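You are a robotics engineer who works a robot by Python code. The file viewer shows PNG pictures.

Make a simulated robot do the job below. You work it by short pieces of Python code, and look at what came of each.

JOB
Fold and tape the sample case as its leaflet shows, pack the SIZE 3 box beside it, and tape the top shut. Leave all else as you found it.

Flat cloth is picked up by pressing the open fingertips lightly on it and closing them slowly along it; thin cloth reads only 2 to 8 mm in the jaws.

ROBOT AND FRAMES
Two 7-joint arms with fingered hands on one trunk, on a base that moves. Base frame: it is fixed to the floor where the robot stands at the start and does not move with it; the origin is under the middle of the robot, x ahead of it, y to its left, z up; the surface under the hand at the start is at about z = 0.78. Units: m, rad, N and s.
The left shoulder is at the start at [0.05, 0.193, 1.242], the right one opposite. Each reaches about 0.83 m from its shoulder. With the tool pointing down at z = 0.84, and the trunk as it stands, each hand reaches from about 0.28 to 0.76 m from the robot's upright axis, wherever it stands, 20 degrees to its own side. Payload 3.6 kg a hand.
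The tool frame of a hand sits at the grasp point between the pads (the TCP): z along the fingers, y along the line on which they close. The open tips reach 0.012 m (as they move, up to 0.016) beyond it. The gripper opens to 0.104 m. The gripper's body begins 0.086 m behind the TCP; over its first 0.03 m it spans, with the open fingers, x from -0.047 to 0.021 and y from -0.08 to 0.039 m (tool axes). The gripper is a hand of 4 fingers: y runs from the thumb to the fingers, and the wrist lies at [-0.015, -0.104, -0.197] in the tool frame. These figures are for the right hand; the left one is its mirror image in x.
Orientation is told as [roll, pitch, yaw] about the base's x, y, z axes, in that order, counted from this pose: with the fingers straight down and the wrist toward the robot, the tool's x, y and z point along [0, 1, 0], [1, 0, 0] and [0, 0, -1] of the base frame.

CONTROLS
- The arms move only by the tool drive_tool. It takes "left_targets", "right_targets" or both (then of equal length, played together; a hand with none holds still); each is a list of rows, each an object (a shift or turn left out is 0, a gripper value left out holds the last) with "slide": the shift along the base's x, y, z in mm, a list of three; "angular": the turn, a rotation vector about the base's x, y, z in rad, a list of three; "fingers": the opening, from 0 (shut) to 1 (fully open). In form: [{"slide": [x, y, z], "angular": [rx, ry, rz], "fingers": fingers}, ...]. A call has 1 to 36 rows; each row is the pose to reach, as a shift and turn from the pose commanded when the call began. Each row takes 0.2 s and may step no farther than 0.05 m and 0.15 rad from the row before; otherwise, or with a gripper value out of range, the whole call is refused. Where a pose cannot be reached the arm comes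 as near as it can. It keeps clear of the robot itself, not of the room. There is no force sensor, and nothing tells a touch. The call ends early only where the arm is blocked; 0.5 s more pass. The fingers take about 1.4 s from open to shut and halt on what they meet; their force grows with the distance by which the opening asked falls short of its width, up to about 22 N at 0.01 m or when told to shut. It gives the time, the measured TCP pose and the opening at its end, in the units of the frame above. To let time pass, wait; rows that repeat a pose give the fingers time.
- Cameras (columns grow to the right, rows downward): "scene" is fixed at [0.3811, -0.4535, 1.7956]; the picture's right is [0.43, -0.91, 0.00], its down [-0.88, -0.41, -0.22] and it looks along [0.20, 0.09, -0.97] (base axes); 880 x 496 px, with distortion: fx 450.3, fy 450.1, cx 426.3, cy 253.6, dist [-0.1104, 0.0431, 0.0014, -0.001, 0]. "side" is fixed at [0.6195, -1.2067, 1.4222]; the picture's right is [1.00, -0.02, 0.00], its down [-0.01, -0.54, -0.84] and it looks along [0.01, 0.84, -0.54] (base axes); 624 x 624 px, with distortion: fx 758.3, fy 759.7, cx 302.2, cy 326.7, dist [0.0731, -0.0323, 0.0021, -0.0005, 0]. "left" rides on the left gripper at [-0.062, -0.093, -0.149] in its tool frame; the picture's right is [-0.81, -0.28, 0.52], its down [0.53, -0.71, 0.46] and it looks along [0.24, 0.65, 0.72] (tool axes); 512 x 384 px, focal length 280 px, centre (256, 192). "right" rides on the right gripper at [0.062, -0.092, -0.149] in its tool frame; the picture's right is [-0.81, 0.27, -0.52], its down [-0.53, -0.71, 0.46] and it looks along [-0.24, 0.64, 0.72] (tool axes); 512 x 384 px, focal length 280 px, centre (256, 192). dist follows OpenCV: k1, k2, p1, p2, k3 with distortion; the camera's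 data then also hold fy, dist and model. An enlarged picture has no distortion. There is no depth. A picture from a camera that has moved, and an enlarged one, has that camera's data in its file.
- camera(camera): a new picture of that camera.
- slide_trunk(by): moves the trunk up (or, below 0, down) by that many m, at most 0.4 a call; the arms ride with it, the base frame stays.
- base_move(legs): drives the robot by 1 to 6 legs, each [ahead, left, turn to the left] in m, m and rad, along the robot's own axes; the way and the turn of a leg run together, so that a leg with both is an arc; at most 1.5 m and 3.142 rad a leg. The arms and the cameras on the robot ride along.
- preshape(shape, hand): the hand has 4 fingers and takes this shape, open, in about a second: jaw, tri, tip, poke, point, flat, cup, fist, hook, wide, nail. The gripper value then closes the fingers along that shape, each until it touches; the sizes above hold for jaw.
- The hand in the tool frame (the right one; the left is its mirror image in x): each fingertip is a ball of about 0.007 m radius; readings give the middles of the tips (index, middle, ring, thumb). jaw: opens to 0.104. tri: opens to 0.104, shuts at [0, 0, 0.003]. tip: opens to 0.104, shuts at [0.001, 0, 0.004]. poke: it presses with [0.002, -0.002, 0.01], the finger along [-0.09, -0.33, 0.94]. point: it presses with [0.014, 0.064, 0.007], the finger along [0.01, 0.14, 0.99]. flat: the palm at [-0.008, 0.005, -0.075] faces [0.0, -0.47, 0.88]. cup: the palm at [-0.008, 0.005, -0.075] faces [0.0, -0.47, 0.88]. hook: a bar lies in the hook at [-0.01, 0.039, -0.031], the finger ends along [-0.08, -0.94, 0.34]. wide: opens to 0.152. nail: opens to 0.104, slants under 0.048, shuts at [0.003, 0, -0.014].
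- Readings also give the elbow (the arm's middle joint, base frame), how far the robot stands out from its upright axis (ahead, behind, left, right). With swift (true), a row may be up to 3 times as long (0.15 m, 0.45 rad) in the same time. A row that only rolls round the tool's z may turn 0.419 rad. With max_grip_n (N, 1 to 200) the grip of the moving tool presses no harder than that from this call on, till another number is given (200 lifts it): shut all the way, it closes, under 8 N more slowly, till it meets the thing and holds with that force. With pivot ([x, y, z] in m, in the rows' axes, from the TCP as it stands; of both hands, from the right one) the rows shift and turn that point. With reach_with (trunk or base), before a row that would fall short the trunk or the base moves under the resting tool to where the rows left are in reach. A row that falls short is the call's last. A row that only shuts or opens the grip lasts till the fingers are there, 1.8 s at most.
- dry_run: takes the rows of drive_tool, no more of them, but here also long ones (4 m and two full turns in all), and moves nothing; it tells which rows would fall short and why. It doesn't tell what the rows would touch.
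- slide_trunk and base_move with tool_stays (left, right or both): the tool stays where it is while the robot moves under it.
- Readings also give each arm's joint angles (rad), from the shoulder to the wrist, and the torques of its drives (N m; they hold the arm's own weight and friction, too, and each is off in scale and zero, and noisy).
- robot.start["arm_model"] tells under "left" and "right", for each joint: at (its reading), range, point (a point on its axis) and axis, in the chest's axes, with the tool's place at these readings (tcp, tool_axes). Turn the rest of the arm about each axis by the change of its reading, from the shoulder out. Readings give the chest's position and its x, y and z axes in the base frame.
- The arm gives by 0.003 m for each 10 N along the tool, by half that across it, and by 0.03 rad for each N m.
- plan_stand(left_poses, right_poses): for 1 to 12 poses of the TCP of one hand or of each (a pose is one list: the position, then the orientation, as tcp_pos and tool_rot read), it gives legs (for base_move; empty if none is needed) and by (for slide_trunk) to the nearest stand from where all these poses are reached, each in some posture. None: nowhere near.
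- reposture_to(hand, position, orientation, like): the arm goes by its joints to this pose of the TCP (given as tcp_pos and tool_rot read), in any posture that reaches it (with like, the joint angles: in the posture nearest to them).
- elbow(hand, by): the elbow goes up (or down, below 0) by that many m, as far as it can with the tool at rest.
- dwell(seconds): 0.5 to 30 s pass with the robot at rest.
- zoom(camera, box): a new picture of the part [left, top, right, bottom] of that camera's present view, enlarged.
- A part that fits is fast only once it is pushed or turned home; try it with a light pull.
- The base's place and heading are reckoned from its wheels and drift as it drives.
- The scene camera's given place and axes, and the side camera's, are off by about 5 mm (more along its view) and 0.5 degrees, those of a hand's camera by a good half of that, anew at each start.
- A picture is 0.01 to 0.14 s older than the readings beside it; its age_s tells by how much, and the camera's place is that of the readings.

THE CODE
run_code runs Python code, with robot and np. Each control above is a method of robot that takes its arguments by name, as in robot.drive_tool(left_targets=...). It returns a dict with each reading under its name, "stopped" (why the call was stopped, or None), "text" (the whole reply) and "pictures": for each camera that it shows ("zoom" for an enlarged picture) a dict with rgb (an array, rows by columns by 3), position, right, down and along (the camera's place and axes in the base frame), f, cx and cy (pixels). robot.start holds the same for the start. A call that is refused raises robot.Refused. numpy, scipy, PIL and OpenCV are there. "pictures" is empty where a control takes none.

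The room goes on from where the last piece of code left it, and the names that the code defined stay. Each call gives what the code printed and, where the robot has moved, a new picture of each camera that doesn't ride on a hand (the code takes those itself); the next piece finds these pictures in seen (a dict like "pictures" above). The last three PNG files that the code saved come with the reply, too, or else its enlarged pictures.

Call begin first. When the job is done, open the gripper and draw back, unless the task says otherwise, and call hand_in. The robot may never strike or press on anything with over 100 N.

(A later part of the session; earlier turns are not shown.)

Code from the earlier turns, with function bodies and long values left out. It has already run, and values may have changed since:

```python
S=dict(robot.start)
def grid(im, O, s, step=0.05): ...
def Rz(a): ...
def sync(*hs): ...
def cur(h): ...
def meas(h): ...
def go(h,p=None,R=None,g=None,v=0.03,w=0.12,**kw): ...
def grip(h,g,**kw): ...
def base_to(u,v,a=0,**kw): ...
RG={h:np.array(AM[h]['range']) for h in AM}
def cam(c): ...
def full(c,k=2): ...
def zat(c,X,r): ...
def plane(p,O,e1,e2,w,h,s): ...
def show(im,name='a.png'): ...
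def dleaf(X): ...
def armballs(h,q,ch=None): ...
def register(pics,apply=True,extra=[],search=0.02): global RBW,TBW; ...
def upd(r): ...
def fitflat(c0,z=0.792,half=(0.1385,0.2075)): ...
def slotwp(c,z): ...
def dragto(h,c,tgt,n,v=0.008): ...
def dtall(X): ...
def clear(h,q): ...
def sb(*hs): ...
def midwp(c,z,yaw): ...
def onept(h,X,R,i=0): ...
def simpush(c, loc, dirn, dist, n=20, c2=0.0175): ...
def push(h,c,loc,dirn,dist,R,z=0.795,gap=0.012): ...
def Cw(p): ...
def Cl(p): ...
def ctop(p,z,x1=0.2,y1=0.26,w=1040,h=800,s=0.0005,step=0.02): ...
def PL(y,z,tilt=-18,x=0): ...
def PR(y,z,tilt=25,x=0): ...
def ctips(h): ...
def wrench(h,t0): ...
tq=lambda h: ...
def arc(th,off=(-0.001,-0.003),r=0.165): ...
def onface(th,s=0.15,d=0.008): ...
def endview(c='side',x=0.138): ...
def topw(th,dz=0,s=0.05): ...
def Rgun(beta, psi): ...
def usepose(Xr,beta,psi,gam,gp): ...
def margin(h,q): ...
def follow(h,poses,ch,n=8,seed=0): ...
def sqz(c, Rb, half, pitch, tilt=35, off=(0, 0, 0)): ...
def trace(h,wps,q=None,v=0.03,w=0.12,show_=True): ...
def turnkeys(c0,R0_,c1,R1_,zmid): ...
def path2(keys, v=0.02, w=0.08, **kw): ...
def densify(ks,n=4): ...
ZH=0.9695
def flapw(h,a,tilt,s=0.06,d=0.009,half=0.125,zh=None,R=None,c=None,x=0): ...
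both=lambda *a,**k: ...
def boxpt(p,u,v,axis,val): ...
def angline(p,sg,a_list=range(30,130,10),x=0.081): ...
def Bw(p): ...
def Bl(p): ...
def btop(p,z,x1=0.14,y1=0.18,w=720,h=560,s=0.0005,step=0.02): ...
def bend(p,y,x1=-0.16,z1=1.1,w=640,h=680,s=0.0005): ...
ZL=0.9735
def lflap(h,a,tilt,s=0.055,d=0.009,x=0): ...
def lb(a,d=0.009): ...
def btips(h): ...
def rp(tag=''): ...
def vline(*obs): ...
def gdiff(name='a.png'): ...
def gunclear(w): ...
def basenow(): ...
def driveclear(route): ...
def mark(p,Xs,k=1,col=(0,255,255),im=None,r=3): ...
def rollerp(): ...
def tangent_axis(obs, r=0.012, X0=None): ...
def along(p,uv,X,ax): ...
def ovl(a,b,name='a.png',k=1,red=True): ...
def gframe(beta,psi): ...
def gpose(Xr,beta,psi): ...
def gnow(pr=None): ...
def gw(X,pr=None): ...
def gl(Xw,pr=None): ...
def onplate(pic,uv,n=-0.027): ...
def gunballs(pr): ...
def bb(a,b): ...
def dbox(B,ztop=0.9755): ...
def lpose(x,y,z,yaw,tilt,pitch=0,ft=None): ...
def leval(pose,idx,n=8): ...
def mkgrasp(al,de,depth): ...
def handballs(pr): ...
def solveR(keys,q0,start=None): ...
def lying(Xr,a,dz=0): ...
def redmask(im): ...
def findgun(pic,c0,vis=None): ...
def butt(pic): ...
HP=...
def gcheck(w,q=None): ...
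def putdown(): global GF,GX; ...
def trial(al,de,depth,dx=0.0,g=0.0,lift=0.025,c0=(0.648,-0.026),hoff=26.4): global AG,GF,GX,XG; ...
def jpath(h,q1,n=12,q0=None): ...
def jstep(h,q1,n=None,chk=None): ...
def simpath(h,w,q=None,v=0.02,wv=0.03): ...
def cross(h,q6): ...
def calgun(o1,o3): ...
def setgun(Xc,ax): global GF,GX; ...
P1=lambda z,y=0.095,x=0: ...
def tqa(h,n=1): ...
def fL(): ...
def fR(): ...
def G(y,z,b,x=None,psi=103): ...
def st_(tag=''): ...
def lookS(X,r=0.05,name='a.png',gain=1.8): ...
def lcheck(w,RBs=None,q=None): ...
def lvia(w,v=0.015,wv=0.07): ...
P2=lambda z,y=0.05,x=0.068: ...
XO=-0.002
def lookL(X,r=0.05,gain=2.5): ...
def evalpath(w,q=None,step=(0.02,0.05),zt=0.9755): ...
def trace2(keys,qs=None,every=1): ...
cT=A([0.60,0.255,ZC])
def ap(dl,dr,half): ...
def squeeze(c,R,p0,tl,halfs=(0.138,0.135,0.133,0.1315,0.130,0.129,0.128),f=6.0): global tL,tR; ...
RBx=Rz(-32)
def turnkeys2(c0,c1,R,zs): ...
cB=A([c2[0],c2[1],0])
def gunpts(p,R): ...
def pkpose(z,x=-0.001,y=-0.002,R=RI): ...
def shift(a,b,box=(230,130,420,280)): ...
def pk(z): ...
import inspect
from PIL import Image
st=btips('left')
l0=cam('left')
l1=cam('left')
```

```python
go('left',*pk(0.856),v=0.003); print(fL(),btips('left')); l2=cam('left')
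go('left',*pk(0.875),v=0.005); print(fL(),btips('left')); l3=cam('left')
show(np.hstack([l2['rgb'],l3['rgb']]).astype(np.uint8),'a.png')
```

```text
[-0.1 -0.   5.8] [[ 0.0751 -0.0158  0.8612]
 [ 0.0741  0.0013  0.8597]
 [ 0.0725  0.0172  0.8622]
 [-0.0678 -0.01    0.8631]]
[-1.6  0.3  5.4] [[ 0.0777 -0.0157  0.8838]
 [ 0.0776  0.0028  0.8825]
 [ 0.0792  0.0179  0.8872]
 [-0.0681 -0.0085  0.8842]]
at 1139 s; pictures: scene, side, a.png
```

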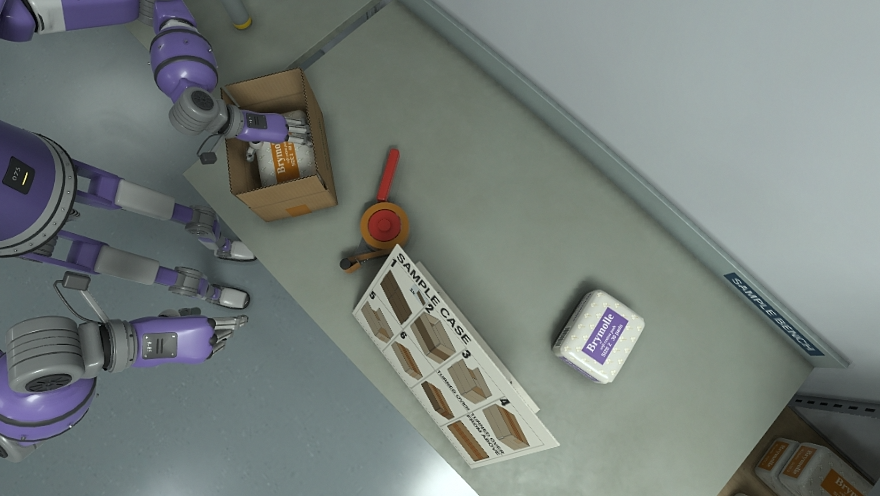

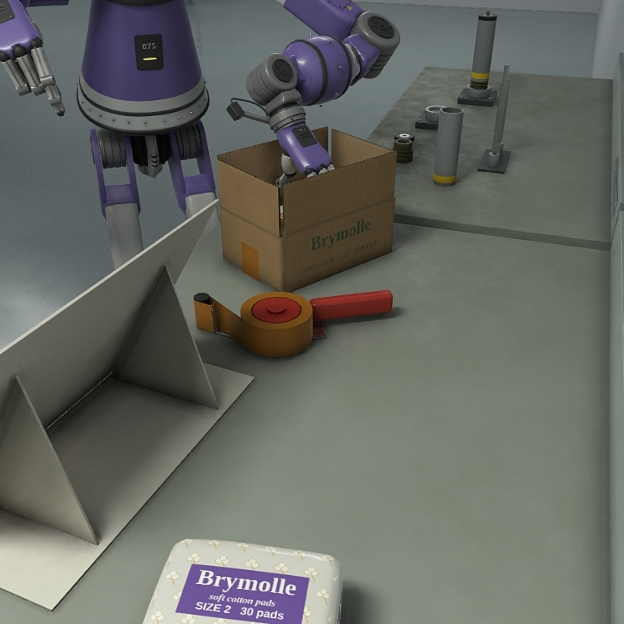

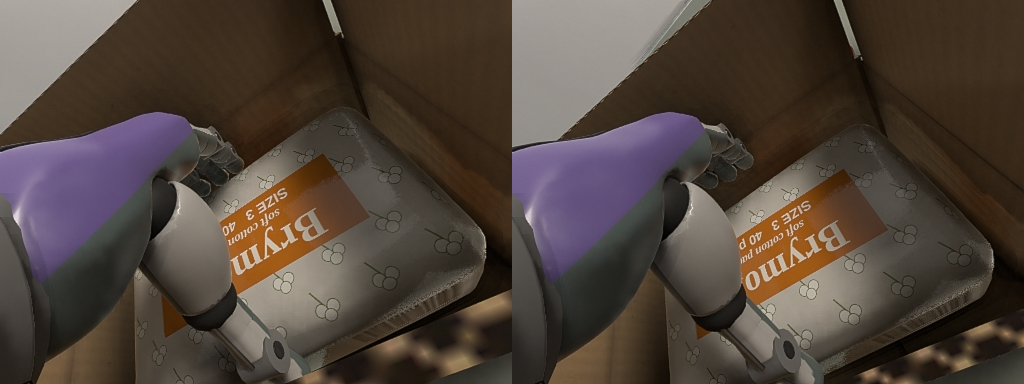

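```python
grip('left',0.72)
go('left',*pk(0.95),v=0.015); print(fL())
go('left',*pk(1.04),v=0.02); print(fL(),btips('left')); l4=cam('left')
show(l4,'a.png'); sb('left','right')
```

```text
[-2.5  0.5  6.5]
[-2.9  0.6  6.3] [[ 0.0643 -0.0167  1.0403]
 [ 0.0659 -0.0008  1.0374]
 [ 0.0645  0.0159  1.0416]
 [-0.0587 -0.0108  1.0408]]
left p [0.597  0.2441 1.0408] err mm [-1.9  0.2  0.8] rot err [-0.  -0.   0.2] open 0.1095 q [1.361, 0.829, -0.951, 2.253, 0.7, -1.894, 1.384] el [0.648 0.552 1.141]
right p [ 0.3283 -0.0318  1.1141] err mm [-0.2  0.   0.3] rot err [-0.  -0.2  0. ] open 0.064 q [1.145, 0.761, -0.304, 2.0, 0.998, -1.662, 0.745] el [-0.002  0.067  1.103]
t 1143.4 base [0.175 0.504] -52.5 chest [0.194 0.477 1.253] bow 20.1 trunk [-0.472, 0.064]
clearance L,R 0.194 0.238
at 1143 s; pictures: scene, side, a.png
```

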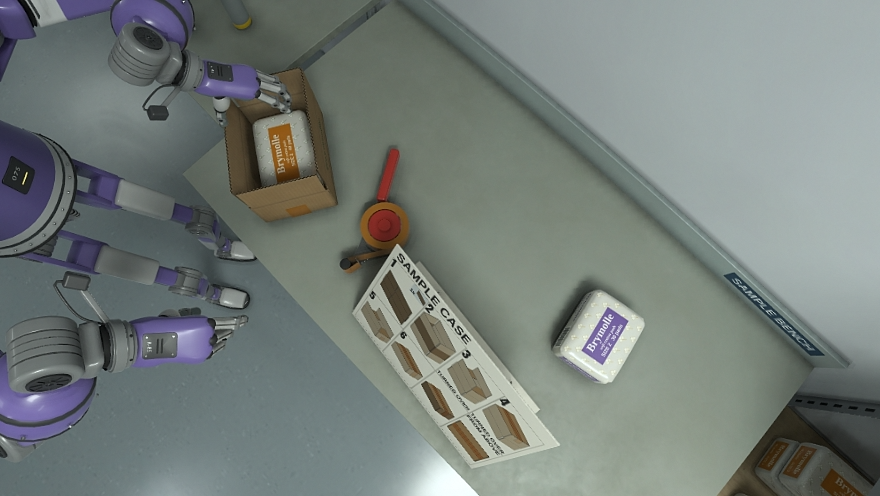

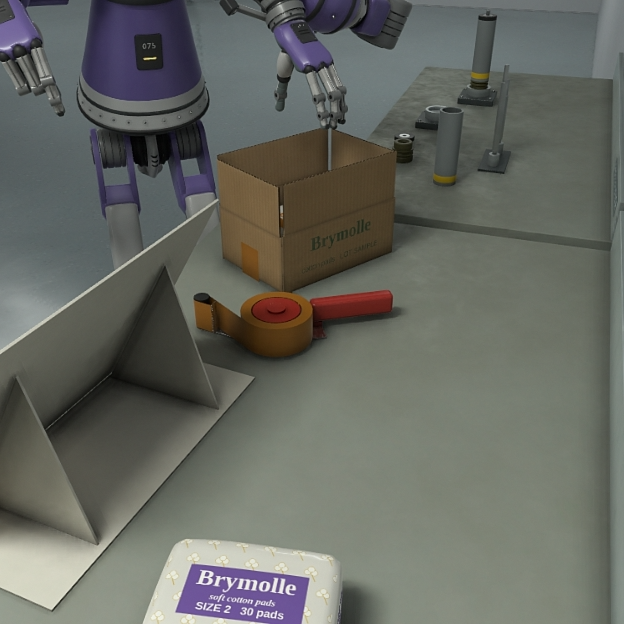

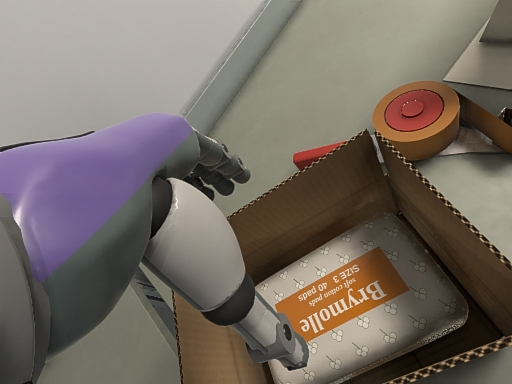

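```python
import linecache
print(flapw.__code__.co_filename, lb.__code__.co_filename, squeeze.__code__.co_filename, pk.__code__.co_filename)
```

```text
code78 code88 code184 code197
at 1143 s; pictures: none, as the robot has not moved
```

```python
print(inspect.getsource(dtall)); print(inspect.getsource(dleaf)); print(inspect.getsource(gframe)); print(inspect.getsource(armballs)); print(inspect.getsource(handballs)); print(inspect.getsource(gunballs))
driveclear([(0.175,0.504,-32),(0.167,0.501,-32)])
n=0
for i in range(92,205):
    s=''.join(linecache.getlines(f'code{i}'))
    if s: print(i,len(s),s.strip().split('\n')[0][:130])
```

```text
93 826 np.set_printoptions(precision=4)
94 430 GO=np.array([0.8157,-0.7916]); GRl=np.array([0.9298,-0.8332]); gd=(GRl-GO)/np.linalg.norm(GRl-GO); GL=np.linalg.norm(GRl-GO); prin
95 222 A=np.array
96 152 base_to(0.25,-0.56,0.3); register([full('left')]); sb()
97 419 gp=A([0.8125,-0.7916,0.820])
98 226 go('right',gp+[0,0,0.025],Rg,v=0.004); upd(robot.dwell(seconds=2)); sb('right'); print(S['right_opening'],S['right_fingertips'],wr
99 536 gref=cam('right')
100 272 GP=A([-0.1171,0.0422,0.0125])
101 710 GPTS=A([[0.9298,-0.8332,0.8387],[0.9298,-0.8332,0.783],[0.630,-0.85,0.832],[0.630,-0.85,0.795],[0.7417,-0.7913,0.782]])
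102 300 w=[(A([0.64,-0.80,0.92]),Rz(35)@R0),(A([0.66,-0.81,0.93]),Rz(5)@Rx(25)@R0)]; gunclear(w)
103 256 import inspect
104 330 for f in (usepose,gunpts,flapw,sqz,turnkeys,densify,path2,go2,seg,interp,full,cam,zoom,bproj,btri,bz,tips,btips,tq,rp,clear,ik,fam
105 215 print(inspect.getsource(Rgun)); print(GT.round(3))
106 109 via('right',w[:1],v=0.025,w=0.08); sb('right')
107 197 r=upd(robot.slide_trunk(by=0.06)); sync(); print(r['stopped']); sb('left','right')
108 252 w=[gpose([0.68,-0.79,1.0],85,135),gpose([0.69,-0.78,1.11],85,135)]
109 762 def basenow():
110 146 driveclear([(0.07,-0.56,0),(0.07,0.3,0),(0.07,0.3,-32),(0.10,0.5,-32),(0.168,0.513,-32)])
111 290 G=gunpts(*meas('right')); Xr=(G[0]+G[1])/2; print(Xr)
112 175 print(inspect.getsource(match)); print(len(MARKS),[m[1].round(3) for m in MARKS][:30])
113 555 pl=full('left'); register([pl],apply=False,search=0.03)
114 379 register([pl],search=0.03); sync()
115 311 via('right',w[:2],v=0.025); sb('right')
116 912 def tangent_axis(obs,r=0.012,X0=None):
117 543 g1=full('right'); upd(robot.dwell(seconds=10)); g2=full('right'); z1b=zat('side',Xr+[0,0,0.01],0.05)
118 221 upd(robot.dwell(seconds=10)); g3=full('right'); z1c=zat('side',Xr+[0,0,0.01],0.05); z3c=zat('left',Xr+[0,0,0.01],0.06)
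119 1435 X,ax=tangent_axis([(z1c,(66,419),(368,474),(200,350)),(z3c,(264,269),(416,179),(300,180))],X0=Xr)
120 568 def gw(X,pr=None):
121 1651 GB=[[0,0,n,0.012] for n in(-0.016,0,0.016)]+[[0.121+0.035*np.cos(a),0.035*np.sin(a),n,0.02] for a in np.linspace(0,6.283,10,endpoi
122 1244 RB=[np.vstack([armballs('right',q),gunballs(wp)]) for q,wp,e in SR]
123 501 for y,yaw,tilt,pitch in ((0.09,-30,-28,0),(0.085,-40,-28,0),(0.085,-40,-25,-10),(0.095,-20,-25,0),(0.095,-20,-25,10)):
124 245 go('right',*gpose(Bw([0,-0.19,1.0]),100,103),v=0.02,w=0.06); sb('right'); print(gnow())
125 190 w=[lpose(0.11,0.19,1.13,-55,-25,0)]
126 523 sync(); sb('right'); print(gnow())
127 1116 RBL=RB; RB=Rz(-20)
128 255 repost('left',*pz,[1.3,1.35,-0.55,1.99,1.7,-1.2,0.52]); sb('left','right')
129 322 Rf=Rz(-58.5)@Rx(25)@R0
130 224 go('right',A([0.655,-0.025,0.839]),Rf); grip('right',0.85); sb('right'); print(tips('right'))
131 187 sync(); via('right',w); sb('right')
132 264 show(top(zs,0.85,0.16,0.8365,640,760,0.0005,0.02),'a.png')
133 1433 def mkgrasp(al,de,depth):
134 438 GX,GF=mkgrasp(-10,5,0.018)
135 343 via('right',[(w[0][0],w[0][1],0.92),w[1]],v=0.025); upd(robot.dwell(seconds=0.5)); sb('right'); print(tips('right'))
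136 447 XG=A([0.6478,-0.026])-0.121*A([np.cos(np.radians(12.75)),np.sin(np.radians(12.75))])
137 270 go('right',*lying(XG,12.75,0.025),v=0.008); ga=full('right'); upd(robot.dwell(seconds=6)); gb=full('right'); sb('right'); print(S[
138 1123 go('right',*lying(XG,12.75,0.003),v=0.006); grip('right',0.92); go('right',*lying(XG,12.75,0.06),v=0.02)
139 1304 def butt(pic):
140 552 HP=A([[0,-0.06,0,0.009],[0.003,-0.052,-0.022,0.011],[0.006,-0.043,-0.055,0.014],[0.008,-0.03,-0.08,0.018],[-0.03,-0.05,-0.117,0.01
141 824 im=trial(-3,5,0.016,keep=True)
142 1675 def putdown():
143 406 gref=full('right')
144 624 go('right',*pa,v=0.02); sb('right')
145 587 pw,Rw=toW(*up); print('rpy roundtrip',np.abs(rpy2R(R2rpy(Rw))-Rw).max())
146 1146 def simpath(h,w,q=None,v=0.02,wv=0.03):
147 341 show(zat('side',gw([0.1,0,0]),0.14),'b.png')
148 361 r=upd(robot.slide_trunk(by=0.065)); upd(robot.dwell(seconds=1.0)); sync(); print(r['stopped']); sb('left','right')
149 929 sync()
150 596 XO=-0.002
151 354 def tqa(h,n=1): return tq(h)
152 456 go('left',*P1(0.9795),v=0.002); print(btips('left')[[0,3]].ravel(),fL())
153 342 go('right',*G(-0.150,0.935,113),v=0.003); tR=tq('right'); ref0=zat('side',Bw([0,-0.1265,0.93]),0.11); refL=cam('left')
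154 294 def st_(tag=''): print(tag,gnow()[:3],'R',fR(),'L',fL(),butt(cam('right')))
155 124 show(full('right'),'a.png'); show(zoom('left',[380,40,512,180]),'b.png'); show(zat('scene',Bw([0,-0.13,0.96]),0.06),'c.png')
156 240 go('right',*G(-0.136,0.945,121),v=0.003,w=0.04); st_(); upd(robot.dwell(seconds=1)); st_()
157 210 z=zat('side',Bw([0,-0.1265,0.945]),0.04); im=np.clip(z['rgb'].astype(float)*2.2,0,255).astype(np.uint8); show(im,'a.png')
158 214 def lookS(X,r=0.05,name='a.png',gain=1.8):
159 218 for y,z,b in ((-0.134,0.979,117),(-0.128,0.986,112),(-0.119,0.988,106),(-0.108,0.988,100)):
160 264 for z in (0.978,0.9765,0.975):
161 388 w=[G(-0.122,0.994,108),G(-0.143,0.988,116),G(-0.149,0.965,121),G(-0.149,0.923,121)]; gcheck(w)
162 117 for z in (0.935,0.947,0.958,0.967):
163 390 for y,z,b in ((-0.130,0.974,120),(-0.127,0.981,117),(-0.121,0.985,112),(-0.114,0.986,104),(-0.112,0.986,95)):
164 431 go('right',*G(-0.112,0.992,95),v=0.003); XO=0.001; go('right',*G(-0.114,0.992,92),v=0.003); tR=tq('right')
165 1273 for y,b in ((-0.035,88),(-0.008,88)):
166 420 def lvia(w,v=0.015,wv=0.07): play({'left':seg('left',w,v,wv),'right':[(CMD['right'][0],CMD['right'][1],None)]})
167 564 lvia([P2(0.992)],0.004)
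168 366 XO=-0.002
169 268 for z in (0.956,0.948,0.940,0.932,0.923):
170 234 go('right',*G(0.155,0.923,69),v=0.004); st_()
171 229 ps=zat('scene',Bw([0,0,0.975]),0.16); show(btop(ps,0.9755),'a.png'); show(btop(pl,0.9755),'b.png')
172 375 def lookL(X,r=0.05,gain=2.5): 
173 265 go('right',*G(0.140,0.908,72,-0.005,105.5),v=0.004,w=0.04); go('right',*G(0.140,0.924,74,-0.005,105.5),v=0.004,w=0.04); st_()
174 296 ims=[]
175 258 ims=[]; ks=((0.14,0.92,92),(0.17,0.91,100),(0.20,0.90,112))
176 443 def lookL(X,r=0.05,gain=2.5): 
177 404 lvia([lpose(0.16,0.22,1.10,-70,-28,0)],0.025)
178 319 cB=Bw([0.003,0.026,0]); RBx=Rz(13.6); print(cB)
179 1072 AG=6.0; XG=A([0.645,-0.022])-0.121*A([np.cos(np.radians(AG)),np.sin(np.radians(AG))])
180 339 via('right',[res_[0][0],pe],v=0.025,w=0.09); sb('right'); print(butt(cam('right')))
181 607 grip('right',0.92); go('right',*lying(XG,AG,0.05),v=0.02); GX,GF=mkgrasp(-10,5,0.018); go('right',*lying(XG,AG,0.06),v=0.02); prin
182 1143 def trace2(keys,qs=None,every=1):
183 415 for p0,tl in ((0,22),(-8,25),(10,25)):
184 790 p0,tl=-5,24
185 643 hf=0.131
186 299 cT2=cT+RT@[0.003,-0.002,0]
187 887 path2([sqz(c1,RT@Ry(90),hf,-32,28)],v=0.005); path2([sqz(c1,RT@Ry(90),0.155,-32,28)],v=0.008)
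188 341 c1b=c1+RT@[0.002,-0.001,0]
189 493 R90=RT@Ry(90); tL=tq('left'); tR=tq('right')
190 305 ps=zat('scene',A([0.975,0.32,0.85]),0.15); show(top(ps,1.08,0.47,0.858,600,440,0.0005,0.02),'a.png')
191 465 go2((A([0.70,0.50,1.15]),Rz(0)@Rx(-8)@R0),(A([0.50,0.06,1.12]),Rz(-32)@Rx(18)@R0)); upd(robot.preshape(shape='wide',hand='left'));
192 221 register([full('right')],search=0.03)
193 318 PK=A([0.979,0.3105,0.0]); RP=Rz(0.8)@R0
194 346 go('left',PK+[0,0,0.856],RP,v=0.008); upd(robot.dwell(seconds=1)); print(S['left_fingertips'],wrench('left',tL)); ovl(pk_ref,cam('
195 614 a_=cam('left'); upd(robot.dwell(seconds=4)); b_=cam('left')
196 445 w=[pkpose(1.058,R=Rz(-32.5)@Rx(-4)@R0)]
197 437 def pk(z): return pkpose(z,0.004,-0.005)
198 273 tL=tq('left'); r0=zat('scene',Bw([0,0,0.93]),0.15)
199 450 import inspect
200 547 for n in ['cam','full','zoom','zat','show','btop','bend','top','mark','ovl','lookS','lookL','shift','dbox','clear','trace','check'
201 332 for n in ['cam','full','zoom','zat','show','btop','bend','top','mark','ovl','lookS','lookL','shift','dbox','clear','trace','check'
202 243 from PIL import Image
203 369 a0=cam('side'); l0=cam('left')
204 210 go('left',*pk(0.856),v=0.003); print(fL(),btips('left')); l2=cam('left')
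at 1143 s; pictures: none, as the robot has not moved
```

```python
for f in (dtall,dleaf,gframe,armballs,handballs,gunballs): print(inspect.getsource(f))
driveclear([(0.175,0.504,-32),(0.167,0.501,-32)])
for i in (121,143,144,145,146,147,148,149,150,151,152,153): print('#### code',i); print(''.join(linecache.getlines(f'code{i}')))
```

```text
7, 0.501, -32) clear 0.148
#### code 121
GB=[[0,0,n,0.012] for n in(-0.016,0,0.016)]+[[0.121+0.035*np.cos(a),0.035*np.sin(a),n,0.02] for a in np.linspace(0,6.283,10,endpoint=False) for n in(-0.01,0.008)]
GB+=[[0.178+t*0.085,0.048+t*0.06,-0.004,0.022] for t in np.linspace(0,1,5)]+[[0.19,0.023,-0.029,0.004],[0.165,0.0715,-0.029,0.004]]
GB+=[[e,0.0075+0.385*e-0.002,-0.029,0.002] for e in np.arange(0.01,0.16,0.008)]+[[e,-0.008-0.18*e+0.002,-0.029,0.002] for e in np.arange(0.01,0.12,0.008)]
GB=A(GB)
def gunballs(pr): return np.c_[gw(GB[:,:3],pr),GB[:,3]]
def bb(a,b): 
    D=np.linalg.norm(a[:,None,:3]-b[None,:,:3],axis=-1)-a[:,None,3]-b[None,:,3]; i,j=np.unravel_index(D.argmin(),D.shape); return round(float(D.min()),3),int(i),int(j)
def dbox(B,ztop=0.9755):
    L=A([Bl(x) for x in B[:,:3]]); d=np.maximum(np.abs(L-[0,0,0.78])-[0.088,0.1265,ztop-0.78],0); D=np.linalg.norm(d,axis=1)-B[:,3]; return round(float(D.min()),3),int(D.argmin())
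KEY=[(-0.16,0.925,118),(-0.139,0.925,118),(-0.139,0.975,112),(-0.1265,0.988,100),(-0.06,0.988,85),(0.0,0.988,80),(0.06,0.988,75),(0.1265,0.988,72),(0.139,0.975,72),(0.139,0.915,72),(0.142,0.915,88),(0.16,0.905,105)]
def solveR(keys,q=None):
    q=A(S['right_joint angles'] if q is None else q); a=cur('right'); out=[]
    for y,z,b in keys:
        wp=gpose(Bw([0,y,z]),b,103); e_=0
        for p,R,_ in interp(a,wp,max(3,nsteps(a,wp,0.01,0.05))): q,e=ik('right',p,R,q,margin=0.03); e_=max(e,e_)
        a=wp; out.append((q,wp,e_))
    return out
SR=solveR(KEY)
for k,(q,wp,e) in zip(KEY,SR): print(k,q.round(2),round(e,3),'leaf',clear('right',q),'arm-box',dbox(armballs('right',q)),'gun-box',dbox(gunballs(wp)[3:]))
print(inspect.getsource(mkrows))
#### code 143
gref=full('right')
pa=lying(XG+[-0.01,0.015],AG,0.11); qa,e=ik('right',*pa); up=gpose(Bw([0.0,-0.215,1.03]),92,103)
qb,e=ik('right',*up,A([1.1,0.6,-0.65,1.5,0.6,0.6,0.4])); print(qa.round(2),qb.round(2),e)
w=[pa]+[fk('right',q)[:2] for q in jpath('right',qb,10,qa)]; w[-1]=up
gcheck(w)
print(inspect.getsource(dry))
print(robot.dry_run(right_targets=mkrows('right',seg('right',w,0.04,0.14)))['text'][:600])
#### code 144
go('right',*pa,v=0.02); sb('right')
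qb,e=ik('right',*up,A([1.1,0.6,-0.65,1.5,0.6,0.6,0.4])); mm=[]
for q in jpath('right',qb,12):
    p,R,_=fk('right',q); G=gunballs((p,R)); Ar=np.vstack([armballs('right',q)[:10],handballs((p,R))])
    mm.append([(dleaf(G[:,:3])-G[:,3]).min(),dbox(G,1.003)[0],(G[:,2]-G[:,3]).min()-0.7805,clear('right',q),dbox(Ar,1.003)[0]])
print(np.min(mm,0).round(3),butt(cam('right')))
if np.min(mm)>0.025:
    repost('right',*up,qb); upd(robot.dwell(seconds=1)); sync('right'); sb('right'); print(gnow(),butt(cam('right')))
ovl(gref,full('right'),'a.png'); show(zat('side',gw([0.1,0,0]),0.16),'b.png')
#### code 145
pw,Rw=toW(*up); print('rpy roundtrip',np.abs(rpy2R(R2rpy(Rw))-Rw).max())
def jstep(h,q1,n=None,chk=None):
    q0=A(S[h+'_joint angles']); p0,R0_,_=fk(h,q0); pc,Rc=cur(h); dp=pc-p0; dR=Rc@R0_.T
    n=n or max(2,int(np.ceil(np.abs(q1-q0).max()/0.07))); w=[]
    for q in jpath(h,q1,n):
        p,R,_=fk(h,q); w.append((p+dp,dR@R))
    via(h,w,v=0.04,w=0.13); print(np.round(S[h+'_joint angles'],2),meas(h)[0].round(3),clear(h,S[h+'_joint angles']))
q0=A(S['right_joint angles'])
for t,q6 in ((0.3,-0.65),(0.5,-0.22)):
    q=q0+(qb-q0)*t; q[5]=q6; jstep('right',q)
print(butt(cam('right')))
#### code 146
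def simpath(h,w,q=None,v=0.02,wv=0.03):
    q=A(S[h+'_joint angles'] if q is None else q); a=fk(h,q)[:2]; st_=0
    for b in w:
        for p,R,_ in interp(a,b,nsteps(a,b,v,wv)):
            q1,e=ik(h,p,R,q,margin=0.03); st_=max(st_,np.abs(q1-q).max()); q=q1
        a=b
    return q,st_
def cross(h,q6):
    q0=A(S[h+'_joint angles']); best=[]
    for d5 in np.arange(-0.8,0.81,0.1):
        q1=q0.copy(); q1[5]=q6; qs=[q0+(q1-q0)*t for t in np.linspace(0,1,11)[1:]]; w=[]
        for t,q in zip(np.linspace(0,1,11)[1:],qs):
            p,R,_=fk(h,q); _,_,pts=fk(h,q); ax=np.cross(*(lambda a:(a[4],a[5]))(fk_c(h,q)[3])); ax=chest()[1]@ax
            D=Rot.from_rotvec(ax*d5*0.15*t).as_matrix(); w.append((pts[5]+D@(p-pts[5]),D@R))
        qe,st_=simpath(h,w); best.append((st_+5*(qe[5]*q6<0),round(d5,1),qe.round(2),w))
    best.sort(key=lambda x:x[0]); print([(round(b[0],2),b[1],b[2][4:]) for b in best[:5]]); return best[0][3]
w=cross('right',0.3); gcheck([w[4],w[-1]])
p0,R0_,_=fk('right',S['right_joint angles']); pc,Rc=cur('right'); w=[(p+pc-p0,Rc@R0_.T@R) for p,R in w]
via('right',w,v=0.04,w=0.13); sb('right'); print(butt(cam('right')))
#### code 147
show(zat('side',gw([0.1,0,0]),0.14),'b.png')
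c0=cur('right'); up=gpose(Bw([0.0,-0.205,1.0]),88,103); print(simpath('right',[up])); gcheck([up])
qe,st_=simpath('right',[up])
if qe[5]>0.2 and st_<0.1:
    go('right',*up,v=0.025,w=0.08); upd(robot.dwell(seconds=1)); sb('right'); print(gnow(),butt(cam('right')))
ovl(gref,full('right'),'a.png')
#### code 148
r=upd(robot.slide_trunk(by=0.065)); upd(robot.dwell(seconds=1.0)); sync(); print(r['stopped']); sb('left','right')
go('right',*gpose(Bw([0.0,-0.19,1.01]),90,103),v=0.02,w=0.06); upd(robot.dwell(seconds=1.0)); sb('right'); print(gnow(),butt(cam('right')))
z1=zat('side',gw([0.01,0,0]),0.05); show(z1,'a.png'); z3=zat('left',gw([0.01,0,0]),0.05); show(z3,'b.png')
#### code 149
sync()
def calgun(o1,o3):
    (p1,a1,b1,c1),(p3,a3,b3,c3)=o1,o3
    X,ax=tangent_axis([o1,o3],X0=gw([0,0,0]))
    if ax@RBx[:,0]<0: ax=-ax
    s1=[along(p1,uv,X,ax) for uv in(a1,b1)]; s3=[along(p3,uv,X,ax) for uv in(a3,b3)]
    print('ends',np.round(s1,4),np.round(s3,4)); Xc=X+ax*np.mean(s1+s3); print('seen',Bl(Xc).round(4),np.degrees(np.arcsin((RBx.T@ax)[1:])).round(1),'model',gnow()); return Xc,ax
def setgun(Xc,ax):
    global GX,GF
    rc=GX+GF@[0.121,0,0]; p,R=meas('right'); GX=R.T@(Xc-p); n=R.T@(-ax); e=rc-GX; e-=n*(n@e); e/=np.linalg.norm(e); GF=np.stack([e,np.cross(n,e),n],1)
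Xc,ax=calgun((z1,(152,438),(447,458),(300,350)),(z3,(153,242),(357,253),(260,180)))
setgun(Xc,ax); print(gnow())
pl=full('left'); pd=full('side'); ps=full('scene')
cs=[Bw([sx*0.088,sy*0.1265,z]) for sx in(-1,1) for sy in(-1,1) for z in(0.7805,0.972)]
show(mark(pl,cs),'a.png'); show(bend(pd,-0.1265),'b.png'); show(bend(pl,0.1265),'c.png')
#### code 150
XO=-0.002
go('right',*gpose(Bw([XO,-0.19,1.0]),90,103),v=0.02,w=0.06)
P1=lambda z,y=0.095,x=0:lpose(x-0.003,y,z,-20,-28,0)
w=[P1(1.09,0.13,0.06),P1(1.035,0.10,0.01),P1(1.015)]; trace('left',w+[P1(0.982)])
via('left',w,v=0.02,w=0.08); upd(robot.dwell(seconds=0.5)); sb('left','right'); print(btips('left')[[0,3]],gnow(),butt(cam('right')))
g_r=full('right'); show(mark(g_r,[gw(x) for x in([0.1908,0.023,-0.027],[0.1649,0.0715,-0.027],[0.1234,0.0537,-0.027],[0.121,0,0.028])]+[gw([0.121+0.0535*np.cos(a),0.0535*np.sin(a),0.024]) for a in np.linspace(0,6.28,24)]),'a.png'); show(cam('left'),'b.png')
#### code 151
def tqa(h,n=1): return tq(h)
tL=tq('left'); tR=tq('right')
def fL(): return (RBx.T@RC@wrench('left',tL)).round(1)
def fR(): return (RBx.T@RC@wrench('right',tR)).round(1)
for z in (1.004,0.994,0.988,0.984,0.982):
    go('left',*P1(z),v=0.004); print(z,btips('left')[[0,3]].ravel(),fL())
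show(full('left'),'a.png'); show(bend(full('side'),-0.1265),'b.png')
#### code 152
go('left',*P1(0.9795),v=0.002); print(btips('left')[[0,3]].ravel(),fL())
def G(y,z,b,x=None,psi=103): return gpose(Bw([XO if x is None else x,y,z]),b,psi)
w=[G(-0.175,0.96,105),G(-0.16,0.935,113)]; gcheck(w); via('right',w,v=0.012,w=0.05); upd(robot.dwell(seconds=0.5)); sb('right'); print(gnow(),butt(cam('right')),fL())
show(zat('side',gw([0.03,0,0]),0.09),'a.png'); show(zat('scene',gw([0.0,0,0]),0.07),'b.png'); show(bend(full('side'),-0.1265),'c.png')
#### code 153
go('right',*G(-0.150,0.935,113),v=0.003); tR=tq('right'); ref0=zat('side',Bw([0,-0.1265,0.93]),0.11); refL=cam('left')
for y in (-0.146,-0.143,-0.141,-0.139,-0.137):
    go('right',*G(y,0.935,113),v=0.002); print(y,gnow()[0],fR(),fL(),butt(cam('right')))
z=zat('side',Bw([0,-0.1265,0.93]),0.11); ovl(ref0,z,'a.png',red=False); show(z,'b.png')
at 1143 s; pictures: none, as the robot has not moved
```

```python
print(HP.round(3))
go('left',cur('left')[0]+[0,0,0.03],None,v=0.02)
upd(robot.preshape(shape='tip',hand='left')); grip('left',0.6)
base_to(0.167,0.501,-32); upd(robot.dwell(seconds=0.7)); sync(); sb('left','right')
register([full('right'),full('left')],search=0.03); sb('left','right')
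```

```text
[[ 0.    -0.06   0.     0.009]
 [ 0.003 -0.052 -0.022  0.011]
 [ 0.006 -0.043 -0.055  0.014]
 [ 0.008 -0.03  -0.08   0.018]
 [-0.03  -0.05  -0.117  0.017]
 [ 0.    -0.05  -0.117  0.017]
 [-0.015 -0.062 -0.145  0.042]
 [-0.032  0.    -0.092  0.015]
 [-0.028  0.056  0.     0.009]
 [-0.032  0.06  -0.04   0.011]
 [ 0.062 -0.092 -0.149  0.025]]
base stop: None
left p [0.6532 0.4064 1.0707] err mm [0. 0. 0.] rot err [0. 0. 0.] open 0.0643 q [1.541, 0.862, -1.044, 2.25, 0.833, -1.89, 1.438] el [0.607 0.71  1.177]
right p [0.4984 0.0546 1.1161] err mm [0. 0. 0.] rot err [0. 0. 0.] open 0.064 q [1.148, 0.761, -0.302, 2.002, 0.998, -1.665, 0.747] el [0.154 0.032 1.102]
t 1149.5 base [0.167 0.501] -31.8 chest [0.194 0.481 1.251] bow 20.3 trunk [-0.471, 0.065]
clearance L,R 0.215 0.148
register n 6 du,dv mm [-3.5  4. ] dyaw 0.16 median res mm 0.2
left p [0.6492 0.4106 1.0707] err mm [0. 0. 0.] rot err [0. 0. 0.] open 0.0643 q [1.541, 0.862, -1.044, 2.25, 0.833, -1.89, 1.438] el [0.602 0.714 1.177]
right p [0.4954 0.0584 1.1161] err mm [0. 0. 0.] rot err [0. 0. 0.] open 0.064 q [1.148, 0.761, -0.302, 2.002, 0.998, -1.665, 0.747] el [0.151 0.035 1.102]
t 1149.5 base [0.163 0.504] -31.6 chest [0.189 0.484 1.251] bow 20.3 trunk [-0.471, 0.065]
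clearance L,R 0.218 0.152
at 1149 s; pictures: scene, side, 1760_zoom.png, 1761_zoom.png, 1762_zoom.png
```

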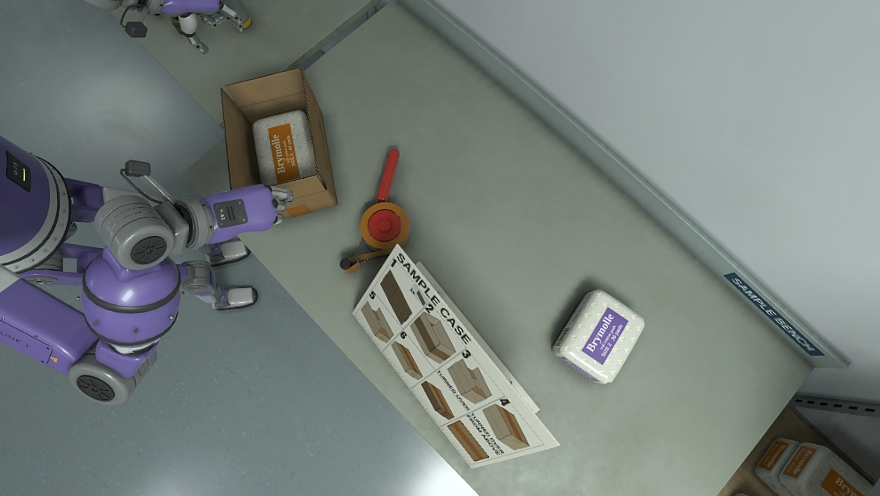

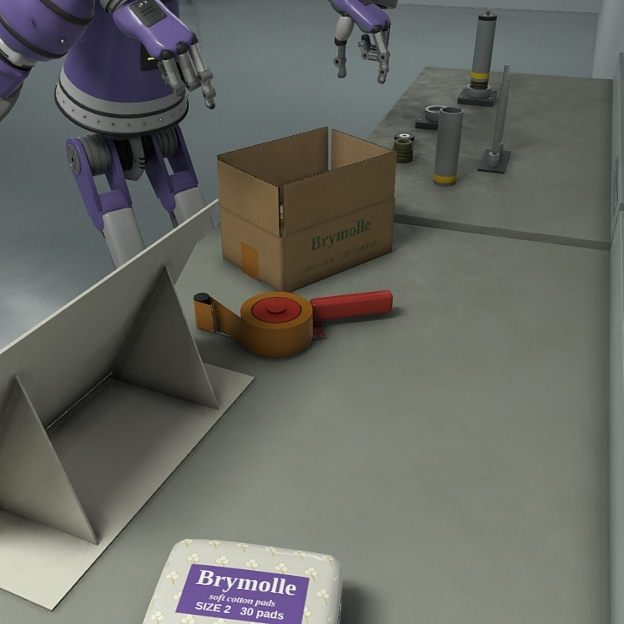

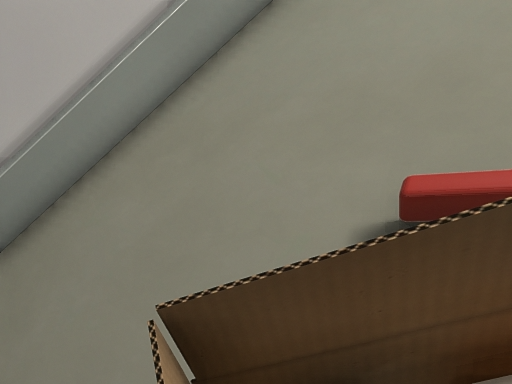

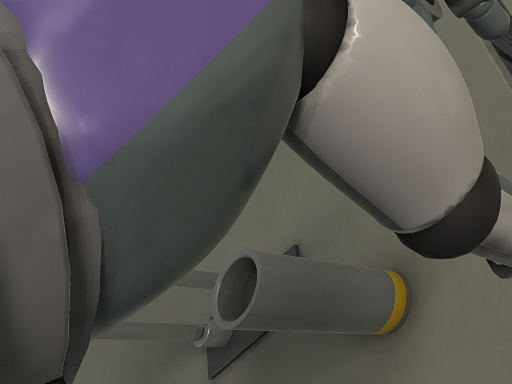

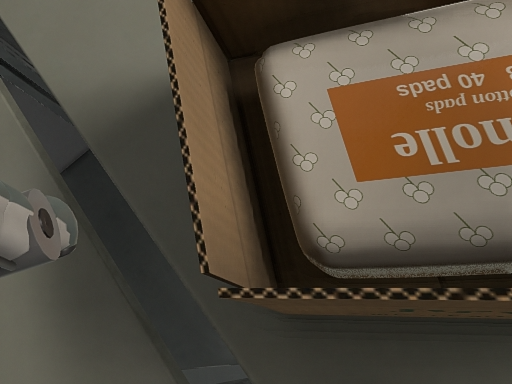

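```python
ps=zat('scene',Bw([0,0,0.93]),0.17); show(btop(ps,0.975),'a.png')
pd=zat('side',Bw([0,0,0.88]),0.17); 
def bside(p,x,y1=-0.16,z1=1.0,w=640,h=480,s=0.0005):
    im=plane(p,Bw([x,y1,z1]),RBx@[0,1,0],[0,0,-1],w,h,s); return grid(im,(z1,-y1),s,0.02)
show(np.hstack([bend(pd,-0.1265,x1=-0.12,z1=1.0,w=480,h=480),bside(pd,0.088)]),'b.png')
pl=full('left'); show(np.clip(btop(pl,0.975)*1.3,0,255).astype(np.uint8),'c.png'); print(cT)
```

```text
[0.6   0.255 0.919]
at 1149 s; pictures: a.png, b.png, c.png
```

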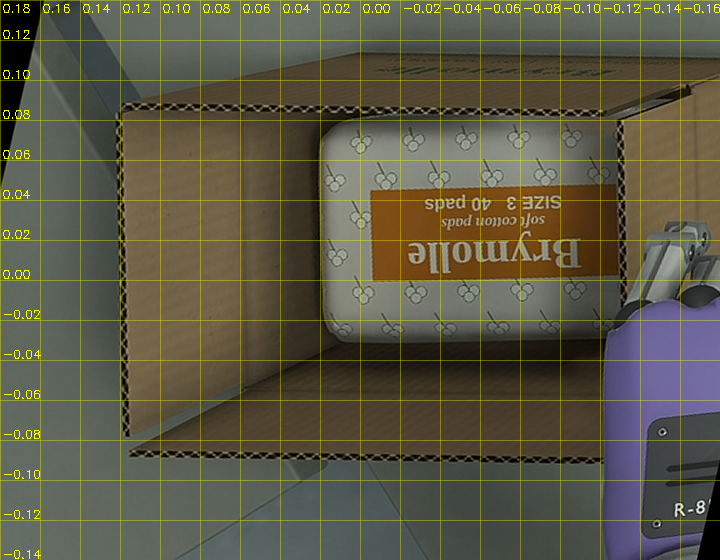

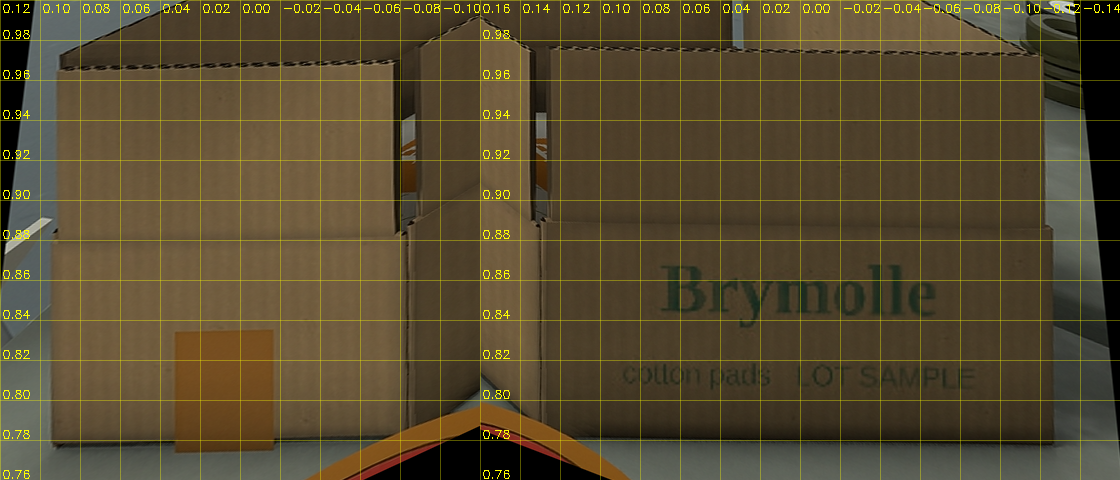

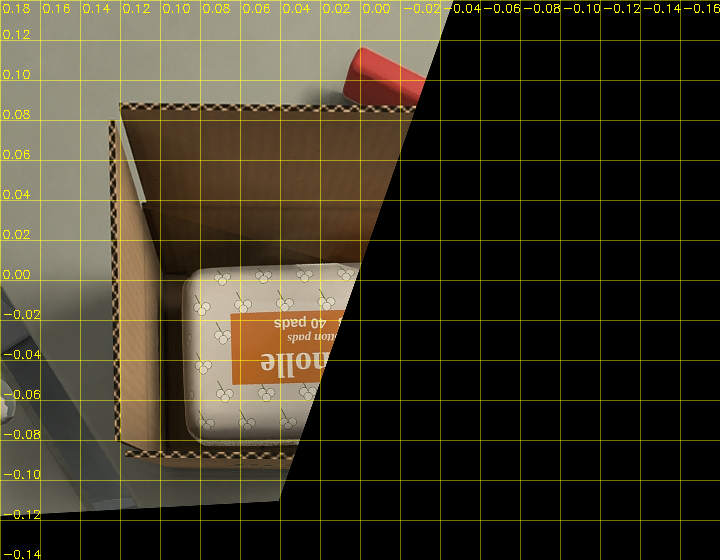

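```python
cB=Bw([0,-0.003,0]); RBx=Rz(-32.4); ZH=0.8865; ZL=0.8905
grip('left',0.42); grip('right',0.42); FTL=np.array(S['left_fingertips']); FTR=np.array(S['right_fingertips']); print(FTL,FTR)
both=lambda *a,**k:(flapw('left',*a,**k),flapw('right',*a,**k))
K=[both(0,25,s=0.12,d=0.05),both(0,25,d=0.03),both(0,25,d=0.012)]+[both(a,25-a/15) for a in range(8,80,8)]
q=trace2(K); trace('left',[K[0][0],K[1][0],K[6][0],K[-1][0],flapw('left',90,2),flapw('left',104,0)]); trace('right',[K[0][1],K[1][1],K[6][1],K[-1][1],flapw('right',90,2),flapw('right',104,0)])
print(RG['left'].T)
```

```text
[[-0.001   0.0289  0.0045]
 [ 0.009  -0.0038 -0.0481]
 [ 0.0243 -0.0074 -0.0548]
 [ 0.0005 -0.0296  0.0039]] [[ 0.0008  0.0286  0.0041]
 [-0.0087 -0.0046 -0.0464]
 [-0.0257 -0.0068 -0.055 ]
 [ 0.0002 -0.0293  0.003 ]]
left margin (0.25, 'j6 k0') err 0.0 step 0.14 clear 0.178 low 0.95 [ 1.12  0.81 -1.07  1.99  0.6  -1.07  1.24]
right margin (0.39, 'j6 k0') err 0.0 step 0.06 clear 0.16 low 0.922 [ 0.77  0.44 -0.59  1.99  0.39 -1.34  0.9 ]
   l [ 1.21  1.16 -0.92  2.03  1.09 -0.94  1.  ] err 0.0 step 0.2 clear 0.212
   l [ 1.11  1.08 -0.98  1.99  0.92 -0.85  1.06] err 0.0 step 0.06 clear 0.179
   l [ 1.14  0.93 -1.01  2.02  0.74 -1.01  1.19] err 0.0 step 0.09 clear 0.189
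   l [ 1.12  0.81 -1.07  1.98  0.6  -1.07  1.24] err 0.0 step 0.07 clear 0.178
   l [ 1.22  0.64 -1.2   1.94  0.43 -1.4   1.21] err 0.0 step 0.12 clear 0.165
   l [ 1.21  0.62 -1.23  1.91  0.39 -1.4   1.21] err 0.0 step 0.04 clear 0.164
   r [ 0.79  0.71 -0.3   2.1   0.83 -1.39  0.82] err 0.0 step 0.09 clear 0.16
   r [ 0.69  0.65 -0.37  2.04  0.7  -1.25  0.8 ] err 0.0 step 0.04 clear 0.168
   r [ 0.76  0.52 -0.5   2.04  0.53 -1.34  0.88] err 0.0 step 0.09 clear 0.214
   r [ 0.77  0.44 -0.59  1.99  0.39 -1.34  0.9 ] err 0.0 step 0.07 clear 0.238
   r [ 0.89  0.35 -0.79  1.91  0.15 -1.56  0.88] err 0.0 step 0.08 clear 0.257
   r [ 0.88  0.34 -0.82  1.88  0.11 -1.55  0.88] err 0.0 step 0.04 clear 0.259
[[-1.1519 -0.4014 -2.5656  0.0349 -2.8623 -2.0071 -3.002 ]
 [ 2.9671  2.5656  2.5656  2.5133  2.8623  2.0071  3.002 ]]
at 1152 s; pictures: scene, side
```

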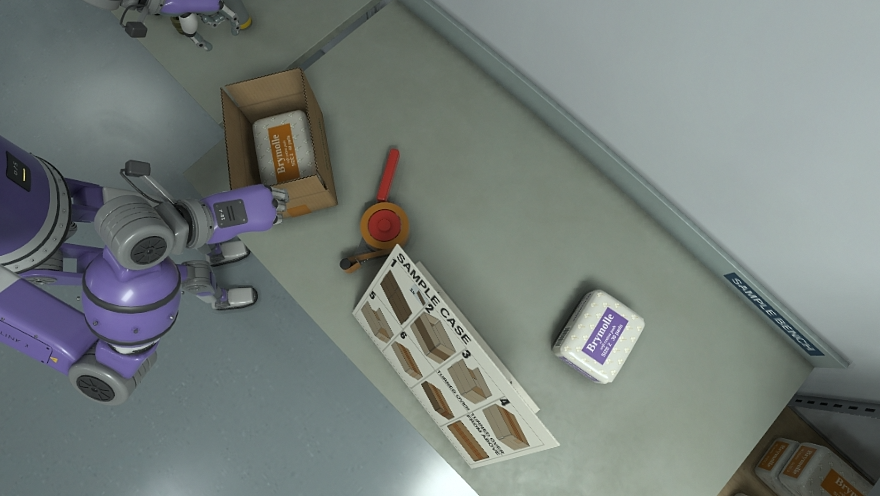

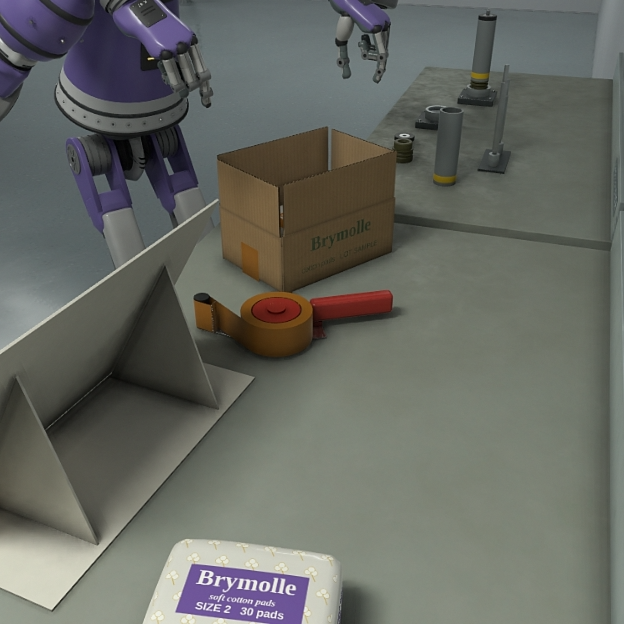

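```python
path2(K[:2],v=0.025,w=0.1); path2(K[2:3],v=0.008); upd(robot.dwell(seconds=0.5)); tL,tR=tq('left'),tq('right'); rp()
path2(K[3:7],v=0.008); rp(); a_=zat('side',Bw([0,0,0.9]),0.2)
path2(K[7:],v=0.008); rp(); b_=zat('side',Bw([0,0,0.9]),0.2); show(np.hstack([a_['rgb'],b_['rgb']]).astype(np.uint8),'a.png'); show(cam('left'),'b.png'); sb('left','right')
```

```text
L [ 0.0301  0.1385  0.9461 -0.0285  0.1387  0.9461] [0. 0. 0.] R [ 0.0305 -0.1387  0.9451 -0.0283 -0.1381  0.9451] [0. 0. 0.]
 L [ 0.0296  0.1023  0.943  -0.0273  0.1029  0.9432] [ 0.5508  4.3066 -0.3   ] R [ 0.0291 -0.1045  0.9412 -0.0309 -0.1052  0.9414] [-1.6199 -7.019   1.3   ]
 L [ 0.0304  0.0704  0.9155 -0.0254  0.0692  0.9153] [0.2977 0.2034 3.1   ] R [ 0.0302 -0.0739  0.9147 -0.028  -0.0725  0.9149] [-1.7553 -3.9203  3.4   ]
left p [0.6385 0.3112 0.9186] err mm [ 1.  -2.3  1.1] rot err [ 0.1 -0.1  0. ] open 0.0445 q [1.115, 0.805, -1.052, 1.979, 0.607, -1.073, 1.227] el [0.562 0.725 1.086]
right p [0.5596 0.1889 0.9181] err mm [-0.2 -2.3  1.3] rot err [-0.  -0.1  0.3] open 0.044 q [0.761, 0.442, -0.581, 1.983, 0.4, -1.33, 0.883] el [0.158 0.137 0.992]
t 1160.4 base [0.163 0.504] -31.6 chest [0.19  0.483 1.252] bow 20.2 trunk [-0.471, 0.065]
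clearance L,R 0.178 0.235
at 1160 s; pictures: scene, side, a.png, b.png
```

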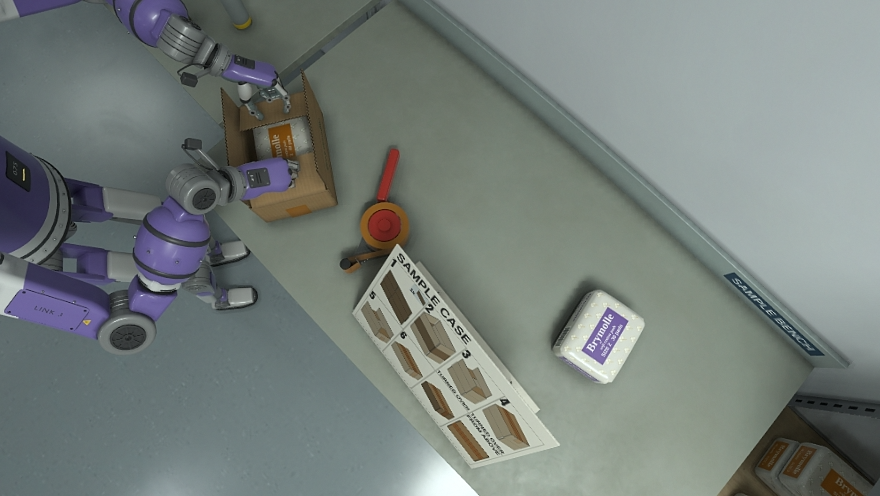

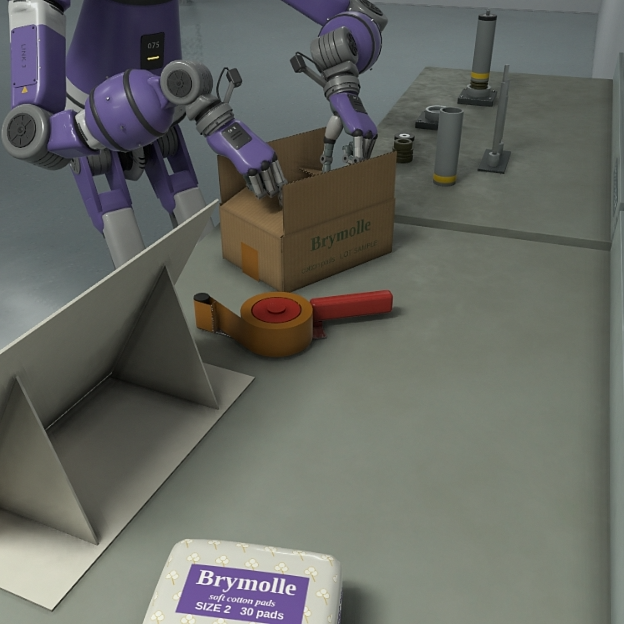

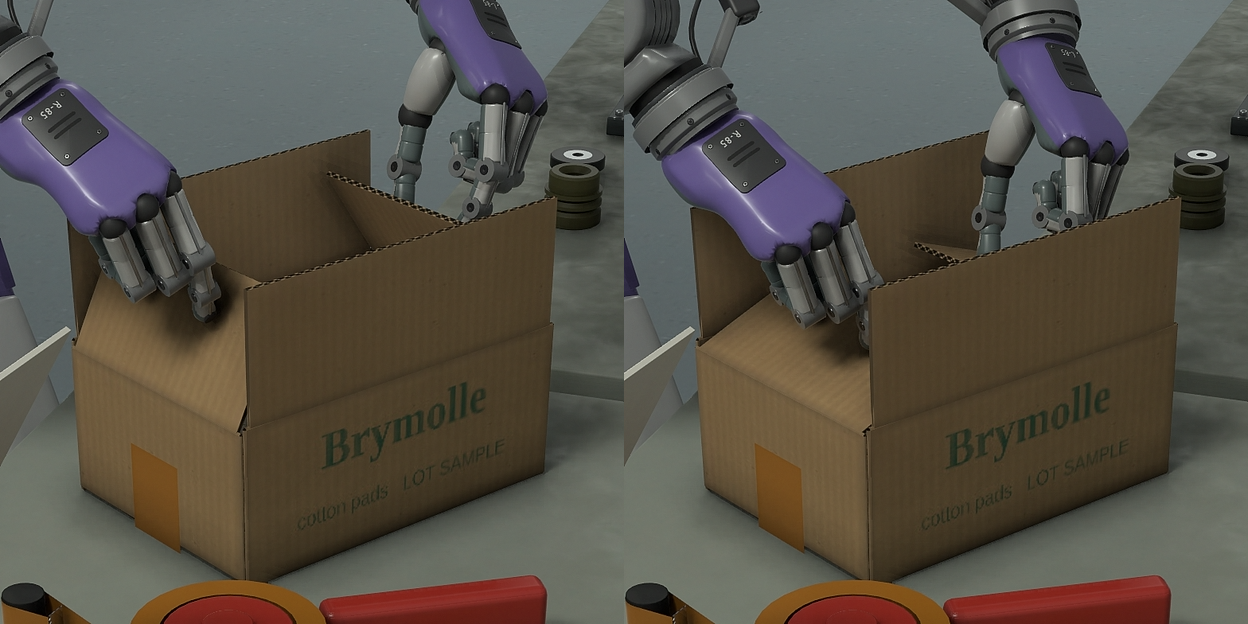

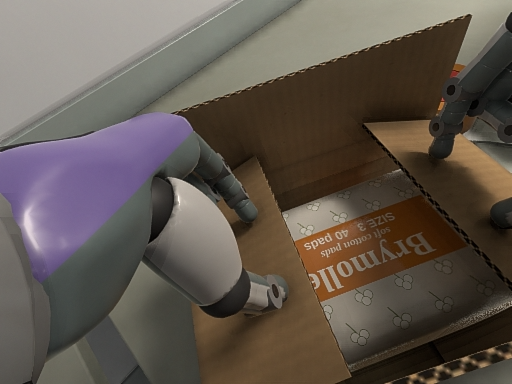

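```python
for a in (80,88,94,98,101):
    path2([both(a,19 if a<85 else 18)],v=0.004); print(a,btips('left')[[0,3],2],fL(),btips('right')[[0,3],2],fR())
    if max(fL()[2],fR()[2])>9: break
show(np.clip(full('left')['rgb'].astype(float)*1.5,0,255).astype(np.uint8),'a.png')
```

```text
80 [0.9084 0.9087] [1.6 0.  2.3] [0.9055 0.9057] [-1.7 -3.8  3.7]
88 [0.9013 0.9023] [1.5 1.2 2.9] [0.8982 0.899 ] [-1.6 -3.4  3.4]
94 [0.8944 0.8954] [1.5 0.9 2.5] [0.8916 0.8932] [-1.1 -2.3  2.8]
98 [0.89   0.8914] [0.1 1.2 3.8] [0.8874 0.8888] [-0.9 -2.7  3.7]
101 [0.8859 0.8859] [-0.4  1.   3.4] [0.883  0.8844] [-0.9 -2.8  3.7]
at 1165 s; pictures: scene, side, a.png
```

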